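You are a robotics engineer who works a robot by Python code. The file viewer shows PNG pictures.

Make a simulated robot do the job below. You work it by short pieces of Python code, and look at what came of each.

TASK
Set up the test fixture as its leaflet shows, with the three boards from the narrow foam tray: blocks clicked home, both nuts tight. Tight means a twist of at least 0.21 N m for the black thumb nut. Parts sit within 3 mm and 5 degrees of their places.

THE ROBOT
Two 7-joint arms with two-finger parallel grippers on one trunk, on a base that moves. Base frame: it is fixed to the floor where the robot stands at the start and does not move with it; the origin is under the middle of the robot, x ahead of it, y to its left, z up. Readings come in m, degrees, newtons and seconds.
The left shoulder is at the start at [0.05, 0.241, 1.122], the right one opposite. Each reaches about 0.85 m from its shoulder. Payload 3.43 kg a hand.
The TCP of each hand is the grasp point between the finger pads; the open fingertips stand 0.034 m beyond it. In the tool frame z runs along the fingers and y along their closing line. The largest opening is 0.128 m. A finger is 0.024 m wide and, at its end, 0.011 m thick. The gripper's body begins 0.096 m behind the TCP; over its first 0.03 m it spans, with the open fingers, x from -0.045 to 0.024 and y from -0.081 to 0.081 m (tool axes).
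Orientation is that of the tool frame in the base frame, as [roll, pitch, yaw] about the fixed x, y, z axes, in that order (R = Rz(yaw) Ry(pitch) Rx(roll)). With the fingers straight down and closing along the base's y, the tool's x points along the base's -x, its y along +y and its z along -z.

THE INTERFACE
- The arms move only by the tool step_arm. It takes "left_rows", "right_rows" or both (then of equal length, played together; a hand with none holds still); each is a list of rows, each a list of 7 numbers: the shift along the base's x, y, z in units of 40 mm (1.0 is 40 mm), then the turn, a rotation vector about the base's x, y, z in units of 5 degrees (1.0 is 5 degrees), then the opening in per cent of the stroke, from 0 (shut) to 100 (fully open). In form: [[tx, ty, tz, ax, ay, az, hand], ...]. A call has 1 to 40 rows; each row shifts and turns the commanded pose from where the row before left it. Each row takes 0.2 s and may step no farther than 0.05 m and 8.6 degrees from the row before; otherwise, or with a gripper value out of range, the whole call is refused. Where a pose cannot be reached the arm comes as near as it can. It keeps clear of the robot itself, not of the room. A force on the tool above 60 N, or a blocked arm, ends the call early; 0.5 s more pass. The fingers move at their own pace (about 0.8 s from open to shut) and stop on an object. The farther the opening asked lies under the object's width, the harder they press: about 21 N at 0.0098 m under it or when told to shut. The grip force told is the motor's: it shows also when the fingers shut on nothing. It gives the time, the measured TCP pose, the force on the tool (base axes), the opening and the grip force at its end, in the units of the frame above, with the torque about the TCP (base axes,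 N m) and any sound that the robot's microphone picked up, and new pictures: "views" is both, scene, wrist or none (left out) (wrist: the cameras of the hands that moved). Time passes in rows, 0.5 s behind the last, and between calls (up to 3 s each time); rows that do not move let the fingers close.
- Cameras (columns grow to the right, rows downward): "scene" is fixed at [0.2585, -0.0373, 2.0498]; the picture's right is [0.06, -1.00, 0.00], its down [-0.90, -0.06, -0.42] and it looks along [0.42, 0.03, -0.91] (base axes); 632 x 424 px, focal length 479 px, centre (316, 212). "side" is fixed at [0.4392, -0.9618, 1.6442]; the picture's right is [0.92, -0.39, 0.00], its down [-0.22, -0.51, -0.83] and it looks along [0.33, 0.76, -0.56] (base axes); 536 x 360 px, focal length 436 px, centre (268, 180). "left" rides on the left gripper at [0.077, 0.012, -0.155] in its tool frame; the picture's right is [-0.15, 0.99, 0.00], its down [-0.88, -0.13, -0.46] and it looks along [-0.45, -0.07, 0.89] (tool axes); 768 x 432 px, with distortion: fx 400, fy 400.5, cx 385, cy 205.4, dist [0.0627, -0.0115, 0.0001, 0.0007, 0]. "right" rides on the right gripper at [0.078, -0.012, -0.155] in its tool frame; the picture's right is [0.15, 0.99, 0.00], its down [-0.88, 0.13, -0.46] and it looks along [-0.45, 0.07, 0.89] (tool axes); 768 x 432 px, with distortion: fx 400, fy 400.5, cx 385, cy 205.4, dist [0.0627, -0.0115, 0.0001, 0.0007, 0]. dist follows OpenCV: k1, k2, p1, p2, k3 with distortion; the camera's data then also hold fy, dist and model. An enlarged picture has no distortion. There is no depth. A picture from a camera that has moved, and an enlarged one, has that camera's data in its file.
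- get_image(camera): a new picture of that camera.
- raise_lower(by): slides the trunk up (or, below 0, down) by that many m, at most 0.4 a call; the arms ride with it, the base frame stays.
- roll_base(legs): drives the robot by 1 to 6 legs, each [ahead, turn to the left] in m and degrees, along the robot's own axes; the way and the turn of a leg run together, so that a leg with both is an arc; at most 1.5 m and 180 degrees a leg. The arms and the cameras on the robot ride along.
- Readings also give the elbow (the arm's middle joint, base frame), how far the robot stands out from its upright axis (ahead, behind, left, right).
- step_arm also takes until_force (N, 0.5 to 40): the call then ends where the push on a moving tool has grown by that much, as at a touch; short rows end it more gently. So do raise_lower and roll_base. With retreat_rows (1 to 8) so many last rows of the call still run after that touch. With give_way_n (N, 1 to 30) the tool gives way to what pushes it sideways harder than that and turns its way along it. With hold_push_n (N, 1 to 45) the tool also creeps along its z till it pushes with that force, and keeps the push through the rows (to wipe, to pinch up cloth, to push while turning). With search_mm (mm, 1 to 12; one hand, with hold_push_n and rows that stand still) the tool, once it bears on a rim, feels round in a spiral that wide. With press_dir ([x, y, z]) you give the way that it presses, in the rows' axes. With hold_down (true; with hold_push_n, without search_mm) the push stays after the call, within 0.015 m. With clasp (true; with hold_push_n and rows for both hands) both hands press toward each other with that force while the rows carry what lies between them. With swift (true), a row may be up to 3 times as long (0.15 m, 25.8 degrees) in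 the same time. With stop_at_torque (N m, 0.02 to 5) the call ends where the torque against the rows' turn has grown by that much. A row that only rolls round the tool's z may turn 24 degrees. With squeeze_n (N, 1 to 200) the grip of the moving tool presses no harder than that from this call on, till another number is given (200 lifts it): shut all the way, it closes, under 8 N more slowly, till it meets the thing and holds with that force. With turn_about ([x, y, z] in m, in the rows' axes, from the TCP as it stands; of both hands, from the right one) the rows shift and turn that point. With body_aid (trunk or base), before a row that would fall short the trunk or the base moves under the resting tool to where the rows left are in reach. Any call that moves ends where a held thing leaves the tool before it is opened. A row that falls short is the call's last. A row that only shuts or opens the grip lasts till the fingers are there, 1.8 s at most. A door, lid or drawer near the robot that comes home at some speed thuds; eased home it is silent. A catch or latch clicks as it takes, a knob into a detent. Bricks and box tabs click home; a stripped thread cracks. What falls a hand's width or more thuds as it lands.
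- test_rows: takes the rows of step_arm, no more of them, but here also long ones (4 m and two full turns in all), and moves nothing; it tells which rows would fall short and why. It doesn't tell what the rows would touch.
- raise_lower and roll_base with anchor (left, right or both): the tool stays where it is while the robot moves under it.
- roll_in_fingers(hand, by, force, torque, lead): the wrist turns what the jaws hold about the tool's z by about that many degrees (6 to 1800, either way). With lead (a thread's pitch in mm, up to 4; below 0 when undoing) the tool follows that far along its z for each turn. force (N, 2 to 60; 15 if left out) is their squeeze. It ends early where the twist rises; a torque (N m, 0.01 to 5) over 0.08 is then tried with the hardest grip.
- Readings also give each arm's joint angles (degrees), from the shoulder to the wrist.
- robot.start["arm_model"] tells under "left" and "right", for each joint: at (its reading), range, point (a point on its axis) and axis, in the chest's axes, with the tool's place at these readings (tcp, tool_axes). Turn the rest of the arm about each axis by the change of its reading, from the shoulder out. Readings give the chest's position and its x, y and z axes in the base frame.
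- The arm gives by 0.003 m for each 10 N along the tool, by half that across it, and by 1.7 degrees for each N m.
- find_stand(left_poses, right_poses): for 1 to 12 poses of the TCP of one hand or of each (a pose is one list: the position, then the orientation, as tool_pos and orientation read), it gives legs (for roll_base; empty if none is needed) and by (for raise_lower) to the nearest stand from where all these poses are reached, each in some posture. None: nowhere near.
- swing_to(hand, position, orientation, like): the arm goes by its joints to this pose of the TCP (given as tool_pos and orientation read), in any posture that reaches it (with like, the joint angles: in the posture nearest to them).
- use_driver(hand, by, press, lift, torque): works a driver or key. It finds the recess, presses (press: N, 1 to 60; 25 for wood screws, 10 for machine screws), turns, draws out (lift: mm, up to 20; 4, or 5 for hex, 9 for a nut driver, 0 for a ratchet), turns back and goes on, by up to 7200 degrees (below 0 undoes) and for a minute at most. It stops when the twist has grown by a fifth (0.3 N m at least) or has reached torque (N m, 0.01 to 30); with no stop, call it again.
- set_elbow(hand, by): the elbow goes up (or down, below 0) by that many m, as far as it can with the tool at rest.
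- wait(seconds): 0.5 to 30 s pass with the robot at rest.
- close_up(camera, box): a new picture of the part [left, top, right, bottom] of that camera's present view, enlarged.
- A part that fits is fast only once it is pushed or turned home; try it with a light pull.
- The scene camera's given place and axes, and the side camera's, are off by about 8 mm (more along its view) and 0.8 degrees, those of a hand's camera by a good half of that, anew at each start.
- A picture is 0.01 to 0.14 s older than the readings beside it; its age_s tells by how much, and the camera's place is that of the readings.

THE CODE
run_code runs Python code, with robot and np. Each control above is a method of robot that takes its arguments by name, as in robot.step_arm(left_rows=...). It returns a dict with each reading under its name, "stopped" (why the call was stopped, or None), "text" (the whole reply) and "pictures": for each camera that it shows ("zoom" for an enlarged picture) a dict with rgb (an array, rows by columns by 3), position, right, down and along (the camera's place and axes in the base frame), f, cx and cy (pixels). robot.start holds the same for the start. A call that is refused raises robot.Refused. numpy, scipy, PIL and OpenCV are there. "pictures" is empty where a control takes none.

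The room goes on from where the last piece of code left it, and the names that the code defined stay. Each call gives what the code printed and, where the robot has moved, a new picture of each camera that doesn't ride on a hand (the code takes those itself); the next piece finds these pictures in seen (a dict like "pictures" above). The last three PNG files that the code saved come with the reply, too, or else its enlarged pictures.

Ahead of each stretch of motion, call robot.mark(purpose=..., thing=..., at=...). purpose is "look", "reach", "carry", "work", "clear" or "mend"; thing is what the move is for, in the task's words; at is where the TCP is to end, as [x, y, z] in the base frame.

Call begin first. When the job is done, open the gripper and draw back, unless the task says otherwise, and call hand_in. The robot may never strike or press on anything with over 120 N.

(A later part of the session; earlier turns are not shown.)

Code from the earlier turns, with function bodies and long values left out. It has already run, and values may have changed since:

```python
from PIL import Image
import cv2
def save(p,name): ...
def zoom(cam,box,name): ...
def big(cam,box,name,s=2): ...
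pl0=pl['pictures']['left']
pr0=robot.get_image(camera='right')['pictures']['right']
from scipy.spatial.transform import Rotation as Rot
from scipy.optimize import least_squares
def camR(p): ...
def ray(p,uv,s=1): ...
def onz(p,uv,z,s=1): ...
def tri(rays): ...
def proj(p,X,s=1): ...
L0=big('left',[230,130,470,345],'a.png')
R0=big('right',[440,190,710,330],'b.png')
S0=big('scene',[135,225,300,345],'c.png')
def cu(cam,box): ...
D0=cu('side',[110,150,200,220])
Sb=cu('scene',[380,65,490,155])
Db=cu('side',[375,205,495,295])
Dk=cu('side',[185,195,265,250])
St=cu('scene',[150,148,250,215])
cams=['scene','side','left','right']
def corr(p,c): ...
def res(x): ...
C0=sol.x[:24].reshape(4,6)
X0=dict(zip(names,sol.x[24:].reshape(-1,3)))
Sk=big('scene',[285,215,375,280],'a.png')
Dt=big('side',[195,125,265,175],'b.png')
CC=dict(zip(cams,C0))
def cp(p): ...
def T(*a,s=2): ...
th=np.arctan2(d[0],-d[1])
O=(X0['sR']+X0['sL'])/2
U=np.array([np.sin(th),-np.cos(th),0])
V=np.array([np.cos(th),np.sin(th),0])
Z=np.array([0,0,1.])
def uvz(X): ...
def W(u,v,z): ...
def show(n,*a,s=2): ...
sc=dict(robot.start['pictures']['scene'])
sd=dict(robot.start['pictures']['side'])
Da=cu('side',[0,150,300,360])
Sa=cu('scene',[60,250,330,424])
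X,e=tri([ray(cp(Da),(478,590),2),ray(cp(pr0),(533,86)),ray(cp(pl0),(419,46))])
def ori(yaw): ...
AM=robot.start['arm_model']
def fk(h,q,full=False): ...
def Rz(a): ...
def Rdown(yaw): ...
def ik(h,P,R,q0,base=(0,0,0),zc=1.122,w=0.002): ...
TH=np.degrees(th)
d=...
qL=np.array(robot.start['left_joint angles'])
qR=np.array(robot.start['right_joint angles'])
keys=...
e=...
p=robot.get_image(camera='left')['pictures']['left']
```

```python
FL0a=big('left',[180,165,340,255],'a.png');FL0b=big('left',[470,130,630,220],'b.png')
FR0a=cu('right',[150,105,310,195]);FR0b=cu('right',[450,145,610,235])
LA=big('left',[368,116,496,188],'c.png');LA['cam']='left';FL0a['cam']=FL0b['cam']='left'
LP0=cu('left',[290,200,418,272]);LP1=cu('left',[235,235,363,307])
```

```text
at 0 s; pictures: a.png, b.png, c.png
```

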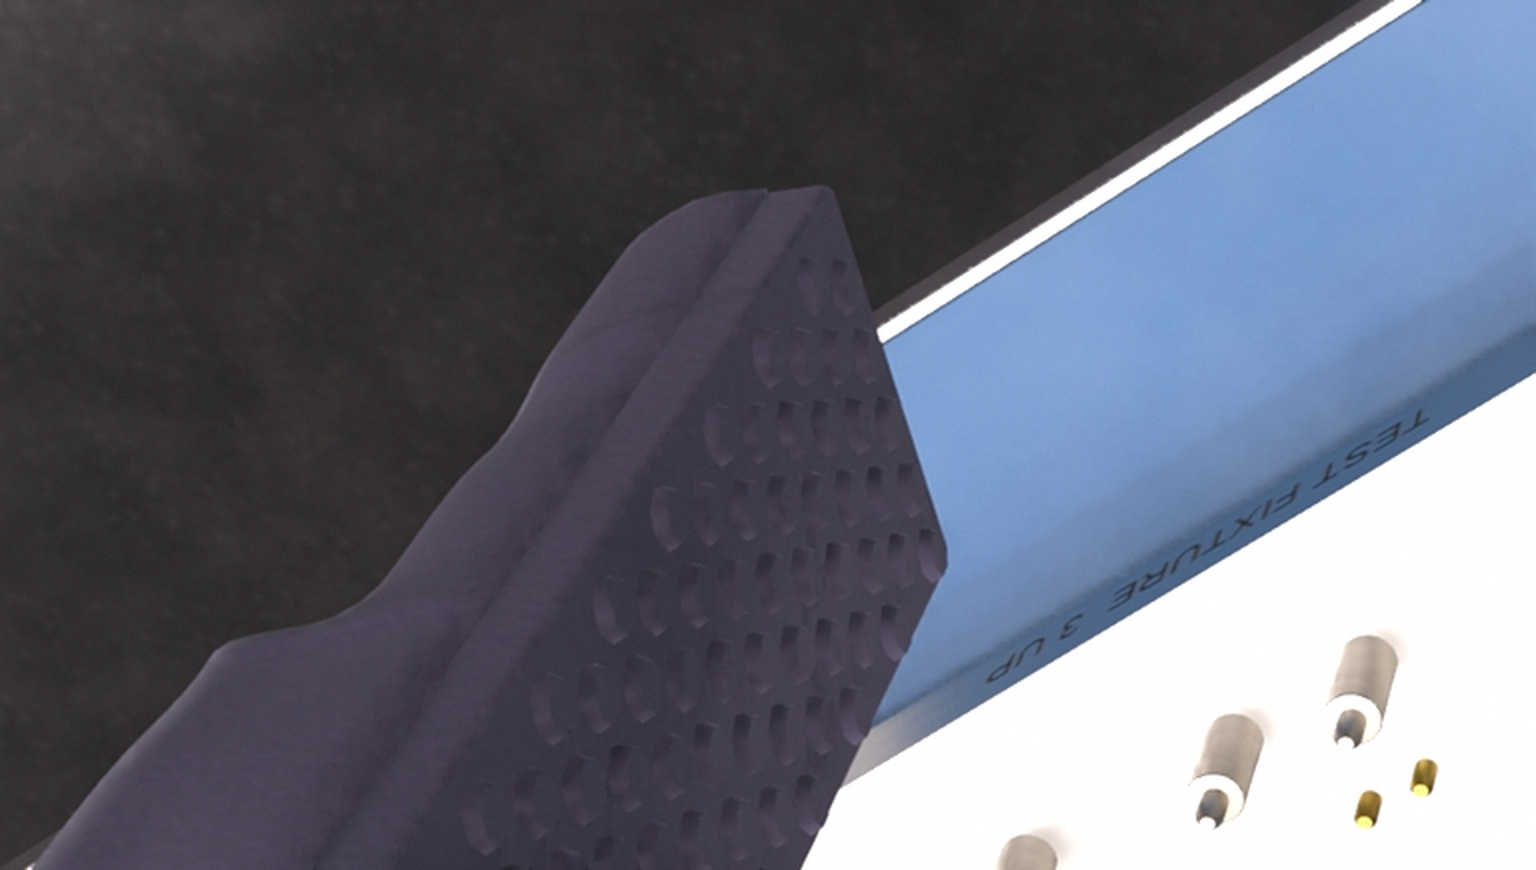

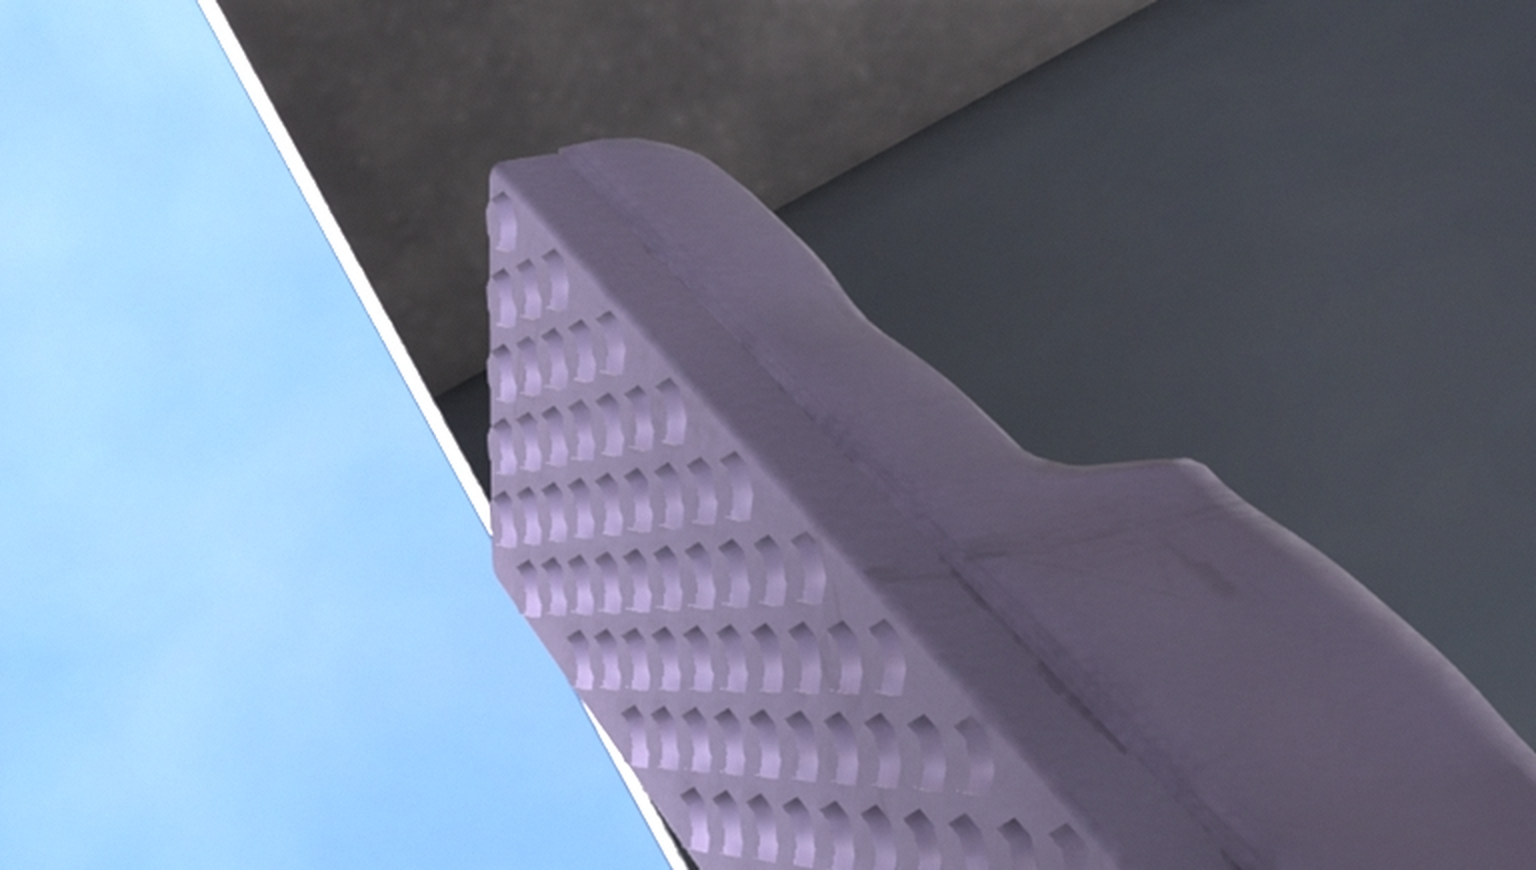

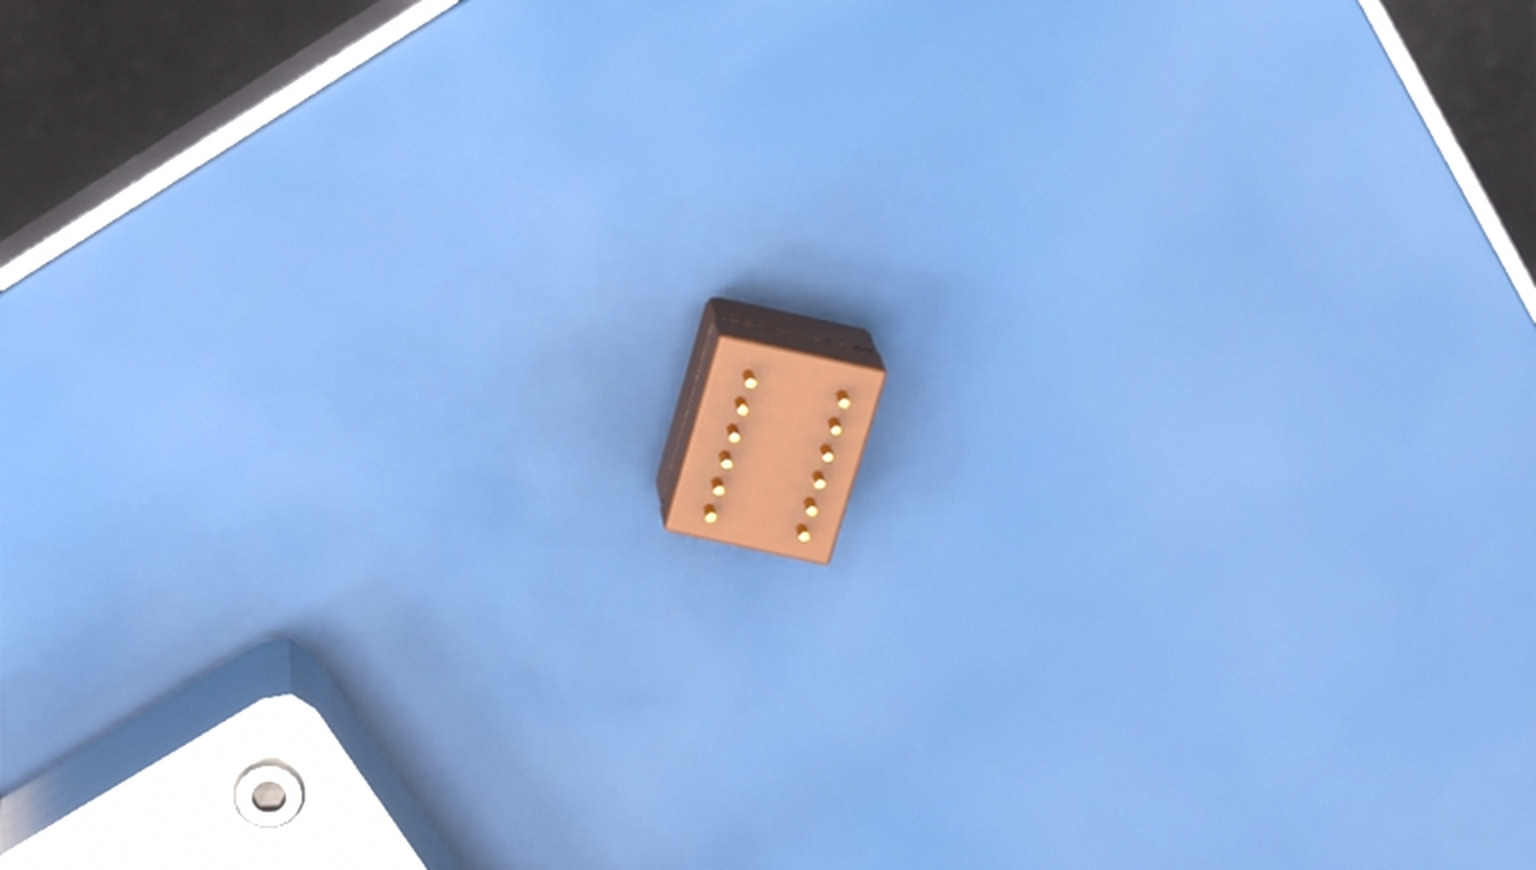

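```python
LF3=big('scene',[318,108,360,136],'a.png');LF5=big('scene',[258,177,300,205],'b.png');LF4=big('side',[322,156,368,187],'c.png')
print(LF3['f'])
cA=[show('A',(S0,a),(LA,b),(R0,c)) for a,b,c in [((114,772),(886,371),(1486,151)),((147,718),(829,564),(1415,218)),((185,738),(665,527),(1366,183)),((154,792),(719,335),(1436,116))]]
print(np.mean(cA,0),uvz(np.mean(cA,0)));d=cA[1]-cA[0]+cA[2]-cA[3];print(np.degrees(np.arctan2(d[0],-d[1])))
# nominal mount
Rt=Rot.from_euler('xyz',robot.start['left_orientation'],degrees=True).as_matrix()
print(Rt.T@(pl0['position']-robot.start['left_tool_pos']),(Rt.T@camR(pl0)).T)
Rt=Rot.from_euler('xyz',robot.start['right_orientation'],degrees=True).as_matrix()
print(Rt.T@(pr0['position']-robot.start['right_tool_pos']),(Rt.T@camR(pr0)).T)
RcL=Rdown(0).T@camR(pl0); tcL=np.array([0.0775,0.012,-0.155])
def intool(p,Rc=None,tc=None):
    q=dict(p);Rc=RcL if Rc is None else Rc;q['position']=tcL if tc is None else tc;q['right'],q['down'],q['along']=Rc.T;return q
for p,uv in [(FL0a,(831,184)),(FL0a,(950,562)),(FL0b,(491,163)),(FL0b,(493,570))]:
    print(onz(intool(p),uv,0.034,2))
```

```text
7204.5
A [0.434  0.4231 0.8294] [-0.2089 -0.0439  0.8294] 0.0005
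A [0.454  0.415  0.8296] [-0.1934 -0.029   0.8296] 0.0005
A [0.4473 0.3991 0.8294] [-0.1816 -0.0416  0.8294] 0.0006
A [0.4275 0.4069 0.8291] [-0.1968 -0.0565  0.8291] 0.0007
[0.4407 0.411  0.8294] [-0.1952 -0.0427  0.8294]
68.21806698800178
[ 0.0779  0.0137 -0.1545] [[-0.1469  0.9891  0.0025]
 [-0.8819 -0.1299 -0.4531]
 [-0.4479 -0.0688  0.8914]]
[ 0.0762 -0.0123 -0.1553] [[ 0.1448  0.9895 -0.001 ]
 [-0.8818  0.1286 -0.4538]
 [-0.4488  0.0666  0.8911]]
[ 0.0029 -0.0603  0.034 ]
[-0.0206 -0.0602  0.034 ]
[0.004  0.0677 0.034 ]
[-0.019   0.0679  0.034 ]
at 0 s; pictures: a.png, b.png, c.png
```

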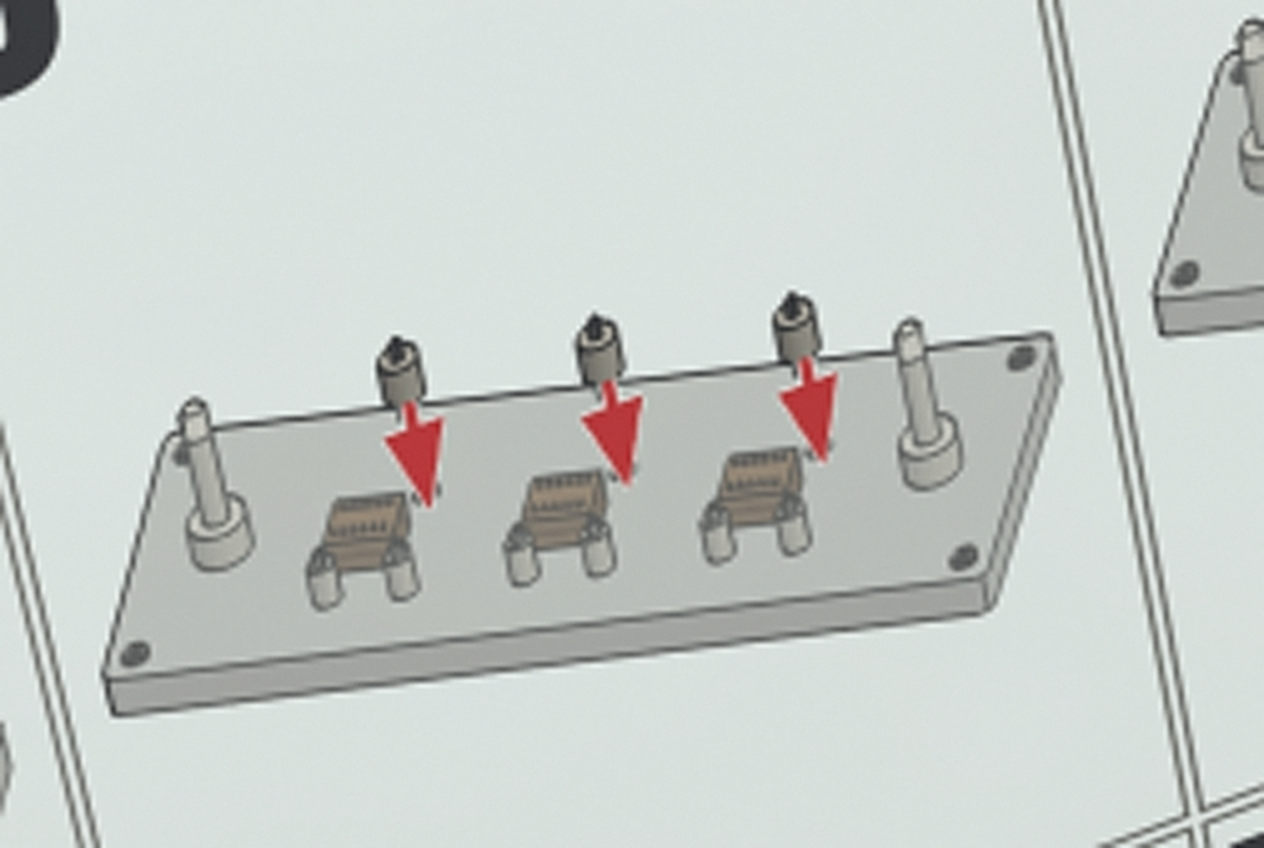

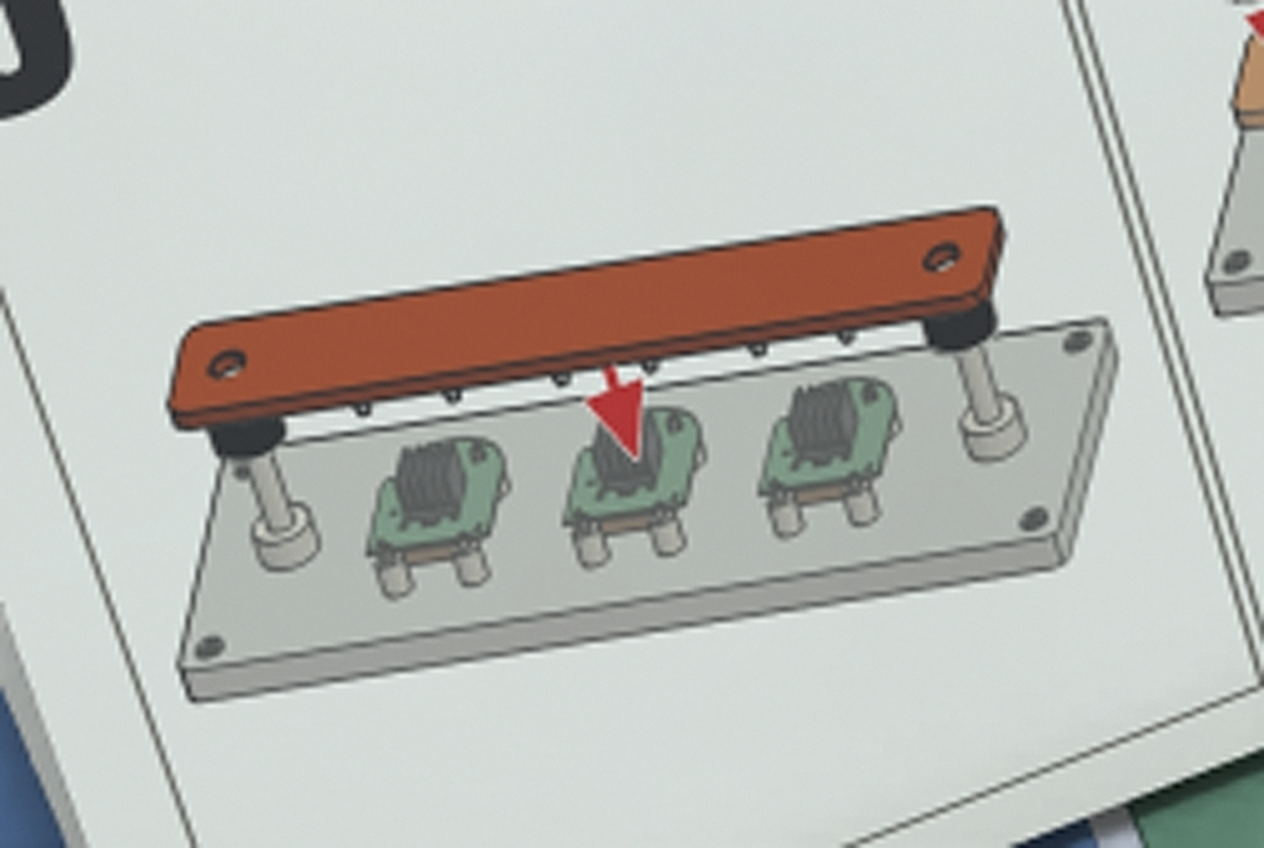

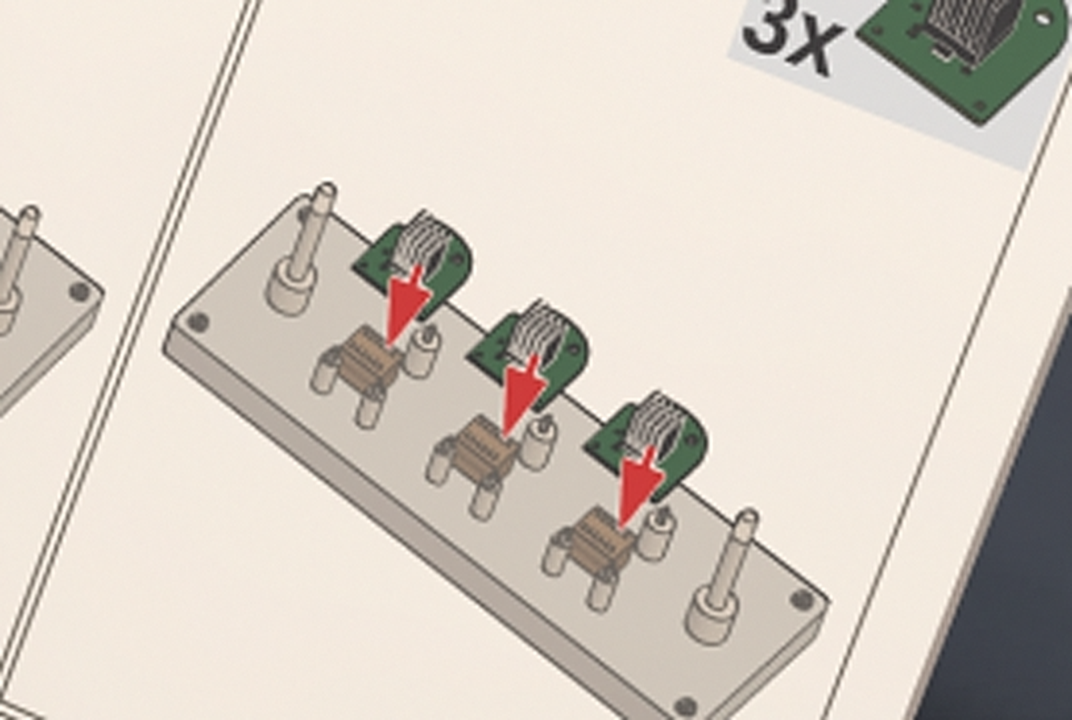

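```python
def fitaff(P,uv):
    P=np.array(P,float);uv=np.array(uv,float)
    def pr(x,P):
        h=np.c_[P,np.ones(len(P))]@x[:8].reshape(2,4).T
        return h/(1+h@x[8:10]*1e-4)[:,None]
    A=np.linalg.lstsq(np.c_[P,np.ones(len(P))],uv,rcond=None)[0].T
    s=least_squares(lambda x:(pr(x,P)-uv).ravel(),np.r_[A.ravel(),0,0]);print('rms',np.sqrt(np.mean(s.fun**2)))
    return lambda q,z:least_squares(lambda y:pr(s.x,np.array([[y[0],y[1],z]]))[0]-q,[0,0]).x
P=[(-131,-41,0),(-131,41,0),(131,-41,0),(131,41,0),(-112,0,62),(112,0,62)]
f=fitaff(P,[(136,654),(185,455),(963,557),(1021,358),(192,404),(907,325)])
print([f(q,13).round(1) for q in [(533,478),(603,470),(590,515),(726,454),(799,447),(784,493),(335,500),(406,492)]])
f=fitaff(P,[(209,647),(243,470),(1034,519),(1077,342)]+[(226,364),(941,257)][:0]+[(253,425),(965,307)])
print([f(q,16).round(1) for q in [(478,455),(675,424),(871,394),(564,521),(759,490),(368,551)]])
def sv(p,name,s=2):
    im=Image.fromarray(p['rgb']); im.resize((im.width*s,im.height*s),Image.LANCZOS).save(name)
sv(FR0a,'a.png');sv(FR0b,'b.png')
PA=np.array([0.4407,0.411,0.93])
q1,e=ik('left',PA,Rdown(68),np.array([80,65,-85,95,85,-90,90]));print(q1,e)
q2,e=ik('left',PA,Rdown(68),qL);print(q2,e)
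for s in np.linspace(0,1,9):
    p,r,pts=fk('left',qL+(q1-qL)*s,True);print(p+[0,0,1.122],r[:,2],pts[3]+[0,0,1.122])
```

```text
rms 0.7212072726902274
[array([-12.8,   1.4]), array([9.3, 1.3]), array([  9. , -17.1]), array([47.9,  2.1]), array([71.1,  1.5]), array([ 70.4, -17.3]), array([-74.9,   1.7]), array([-52.7,   1.6])]
rms 1.2184666289971084
[array([-49.7,  14.9]), array([12.5, 14.8]), array([73.9, 14.4]), array([-16.9, -23.3]), array([ 44.6, -23. ]), array([-79.5, -23. ])]
[ 84.7699  71.1568 -75.6175  98.571   89.7261 -99.5713  95.1739] 1.1269022219208564e-07
[-30.785  131.8217  11.5362  98.5614 125.0036 -62.9623  83.816 ] 3.601764810099492e-08
[0.3454 0.3709 1.1497] [ 0.0003 -0.0001 -1.    ] [0.0724 0.4789 1.3206]
[0.3358 0.4284 1.1318] [ 0.0479 -0.046  -0.9978] [0.042  0.504  1.2873]
[0.3283 0.4686 1.0996] [ 0.073  -0.0996 -0.9923] [0.0249 0.5242 1.2474]
[0.3286 0.4895 1.0587] [ 0.0777 -0.1529 -0.9852] [0.0224 0.539  1.2057]
[0.3388 0.492  1.0162] [ 0.0645 -0.1938 -0.9789] [0.034  0.5481 1.1669]
[0.3579 0.4797 0.9786] [ 0.0388 -0.209  -0.9771] [0.0581 0.5513 1.1356]
[0.3831 0.458  0.9504] [ 0.0103 -0.1862 -0.9825] [0.0914 0.5489 1.1154]
[0.4114 0.4331 0.9339] [-0.0073 -0.1171 -0.9931] [0.1297 0.5411 1.1086]
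[0.4407 0.411  0.93  ] [ 0. -0. -1.] [0.1684 0.5282 1.1162]
at 0 s; pictures: a.png, b.png
```

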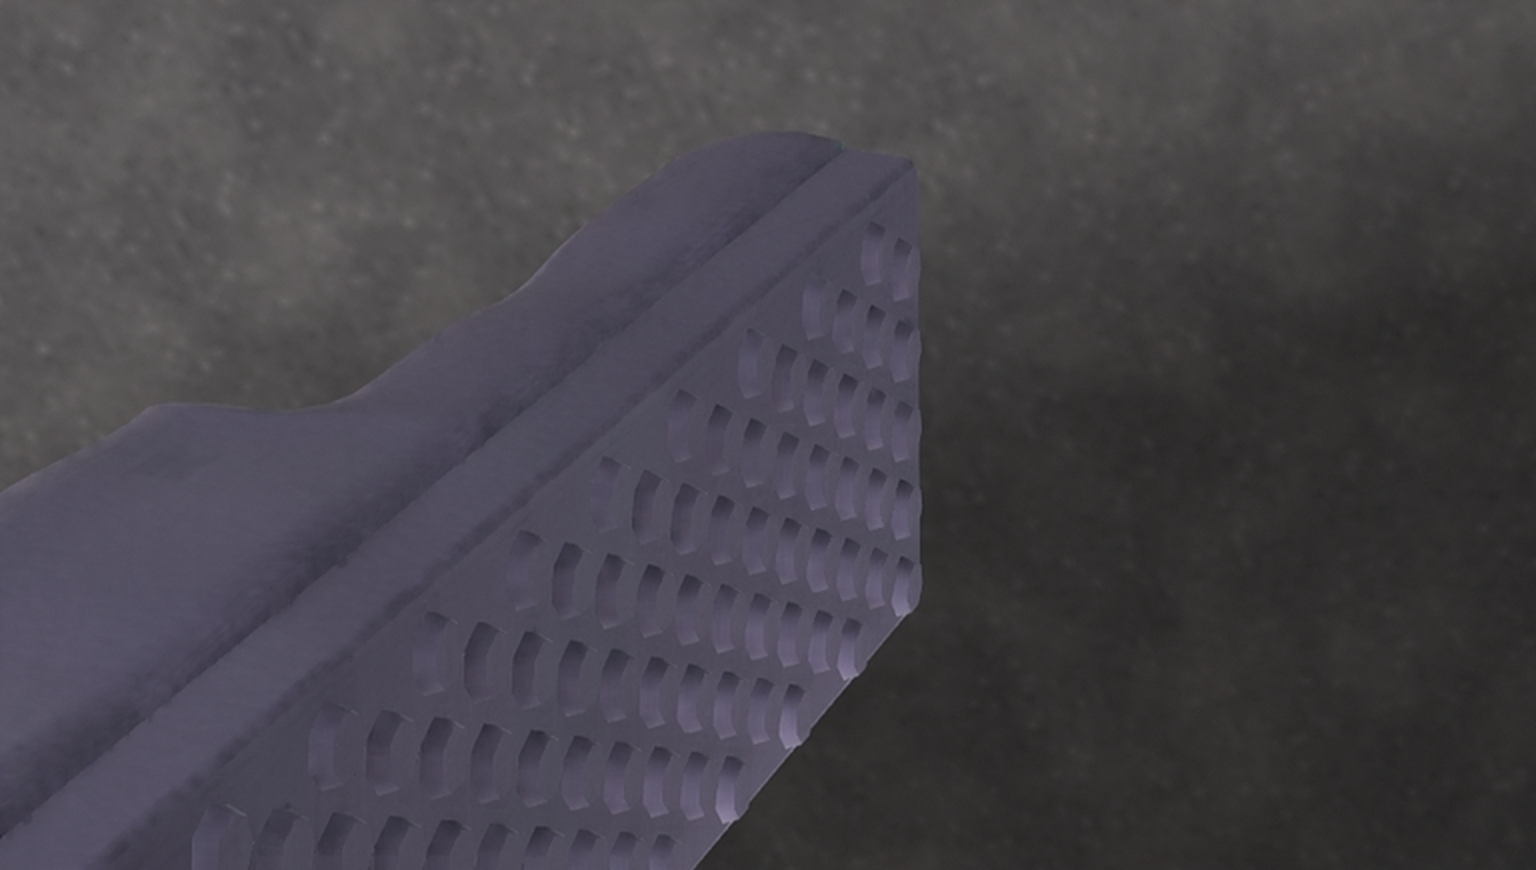

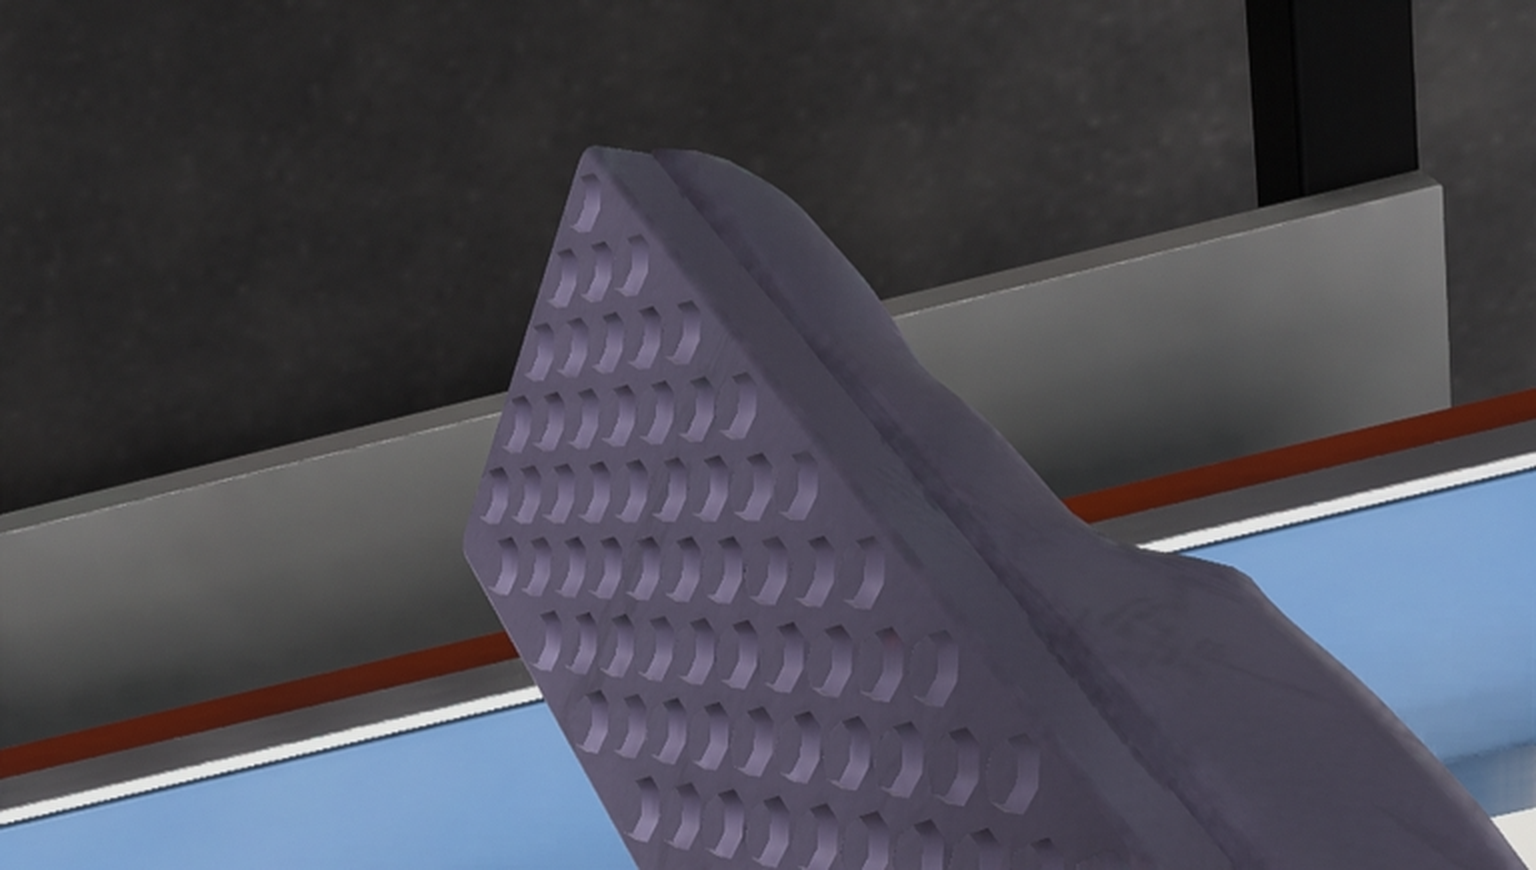

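```python
RcR=Rdown(0).T@camR(pr0); tcR=np.array([0.0775,-0.012,-0.155])
for p,uv in [(FR0a,(917,157)),(FR0a,(920,602)),(FR0b,(588,143)),(FR0b,(461,548))]:
    print(onz(intool(p,RcR,tcR),uv,0.034,2))
LOG=[]
def rep(r,h='left'):
    global last; last=r; LOG.append({k:v for k,v in r.items() if k!='pictures'})
    P=np.array(r[h+'_tool_pos'])
    print('t',r['t'],'stop',r['stopped'],'| pos',P,'uvz',uvz(P),'ori',r[h+'_orientation'],'F',r[h+'_force'],'T',r[h+'_ft_torque'],'w',r[h+'_width'],'g',r[h+'_grasp_force'],'\n   q',r[h+'_joint angles'],'chest',r['chest position'])
    std=set(robot.start.keys())
    for k in r:
        if k not in std: print('   ',k,':',r[k])
    return r
robot.mark(purpose='reach',thing='block',at=[0.4407,0.411,0.95])
r=rep(robot.swing_to(hand='left',position=[0.4407,0.411,0.95],orientation=[180,0,68.2-180],like=[85,71,-76,98,90,-100,95]))
print(r['text'])
V1=robot.get_image(camera='left')['pictures']['left'];sv(V1,'a.png')
print({k:v for k,v in V1.items() if k!='rgb'})
```

```text
[ 0.0169 -0.0691  0.034 ]
[-0.0069 -0.0691  0.034 ]
[0.0163 0.0606 0.034 ]
[-0.0073  0.0604  0.034 ]
t 3.6 stop None | pos [0.4407 0.4109 0.95  ] uvz [-0.1951 -0.0428  0.95  ] ori [179.9, -0.1, -111.9] F [0.1, 0.0, -0.3] T [-0.01, -0.01, -0.03] w 0.1279 g 0.0 
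   q [91.5, 70.9, -80.3, 97.8, 92.1, -100.9, 95.2] chest [0.0008, 0.001, 1.1218]
t: 3.6
left_tool_pos: [0.4407, 0.4109, 0.95]
left_orientation: [179.9, -0.1, -111.9]
left_force: [0.1, 0.0, -0.3]
left_ft_torque: [-0.01, -0.01, -0.03]
left_width: 0.1279
left_grasp_force: 0.0
left_joint angles: [91.5, 70.9, -80.3, 97.8, 92.1, -100.9, 95.2]
left_elbow: [0.1702, 0.528, 1.1274]
right_tool_pos: [0.3008, -0.0444, 1.1888]
right_orientation: [179.9, 0.1, -179.9]
right_force: [0.0, -0.5, -0.2]
right_ft_torque: [-0.02, -0.02, 0.03]
right_width: 0.1282
right_grasp_force: 0.2
right_joint angles: [121.5, 16.7, -66.7, 95.6, -53.1, 115.1, -86.1]
right_elbow: [0.3043, -0.3119, 1.2864]
trunk travel left (down, up): [-0.293, 0.108]
robot x, y, heading: [-0.0013, -0.0005, -0.1]
stands out: [0.521, 0.28, 0.589, 0.377]
chest position: [0.0008, 0.001, 1.1218]
chest axes: [[1.0, 0.0, 0.0], [0.0, 1.0, 0.0], [0.0, 0.0, 1.0]]
{'position': array([0.4014, 0.3438, 1.1057]), 'right': array([-0.8633,  0.5047,  0.001 ]), 'down': array([0.4504, 0.7694, 0.453 ]), 'along': array([ 0.2278,  0.3914, -0.8915]), 'f': 400.0, 'cx': 385.0, 'cy': 205.4, 'fy': 400.5, 'dist': array([ 0.0627, -0.0115,  0.0001,  0.0007,  0.    ]), 'model': 'radial', 'age_s': 0.134}
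at 4 s; pictures: scene, side, a.png
```

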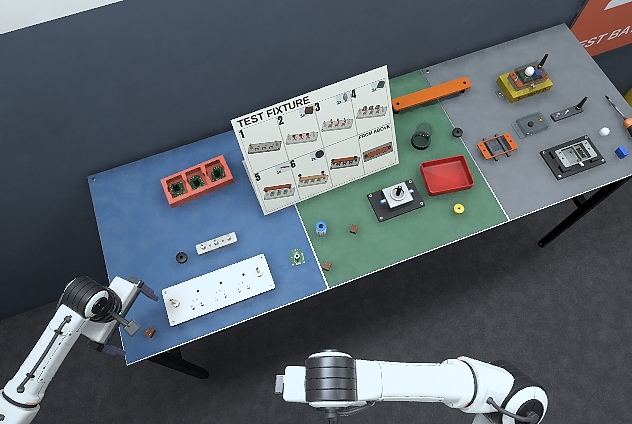

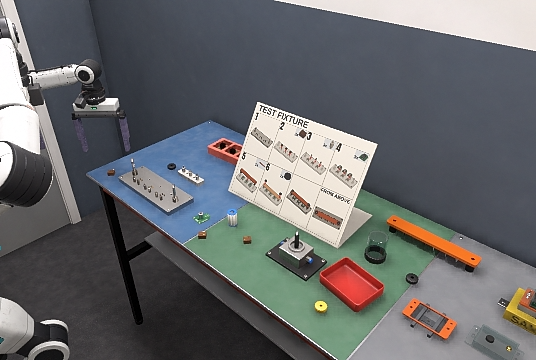

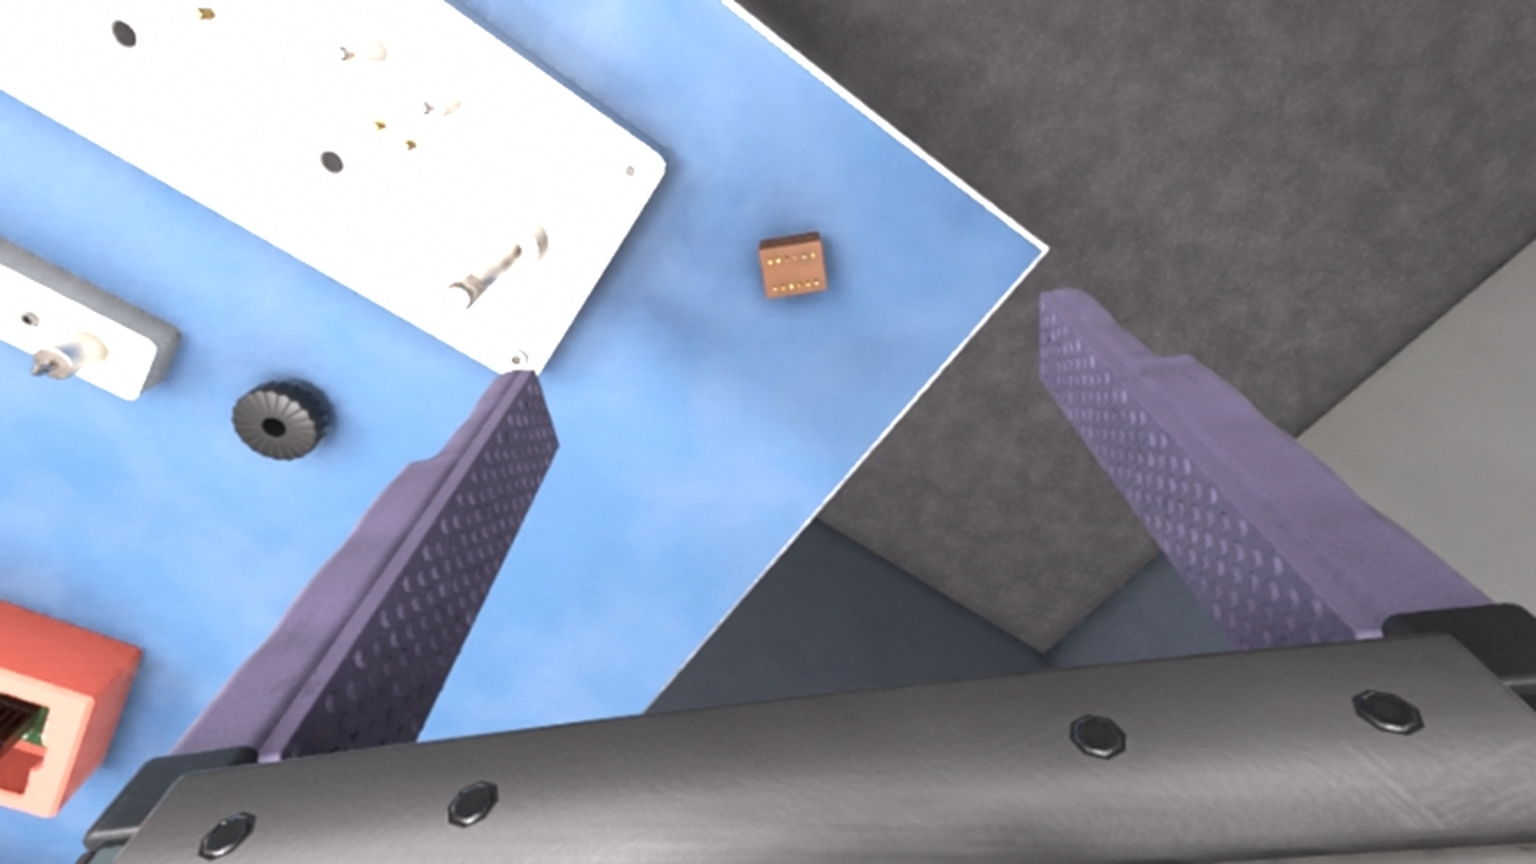

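```python
STOPS={}
def stop(name,r,h='left'):
    STOPS[name]=dict(h=h,P=np.array(r[h+'_tool_pos']),R=Rot.from_euler('xyz',r[h+'_orientation'],degrees=True).as_matrix(),q=r[h+'_joint angles'],w=r[h+'_width'])
    global CUR; CUR[h]=name
CUR={}
stop('l0',robot.start,'left');stop('r0',robot.start,'right')
for p in (L0,LA,FL0a,FL0b,LP0,LP1,pl0): p['stop']='l0'
for p in (R0,FR0a,FR0b,pr0): p['stop']='r0'
stop('l1',last)
def shot(cam,box=None,name=None,s=2):
    p=robot.get_image(camera=cam)['pictures'][cam] if box is None else robot.close_up(camera=cam,box=[float(b) for b in box])['pictures']['zoom']
    p['cam']=cam
    if cam in CUR: p['stop']=CUR[cam]
    if name: sv(p,name,s)
    return p
A1=shot('left',[130,0,450,200],'a.png');A2=shot('left',[0,0,300,240],'b.png');A3=shot('side',[60,90,180,185],'c.png')
```

```text
at 4 s; pictures: a.png, b.png, c.png
```

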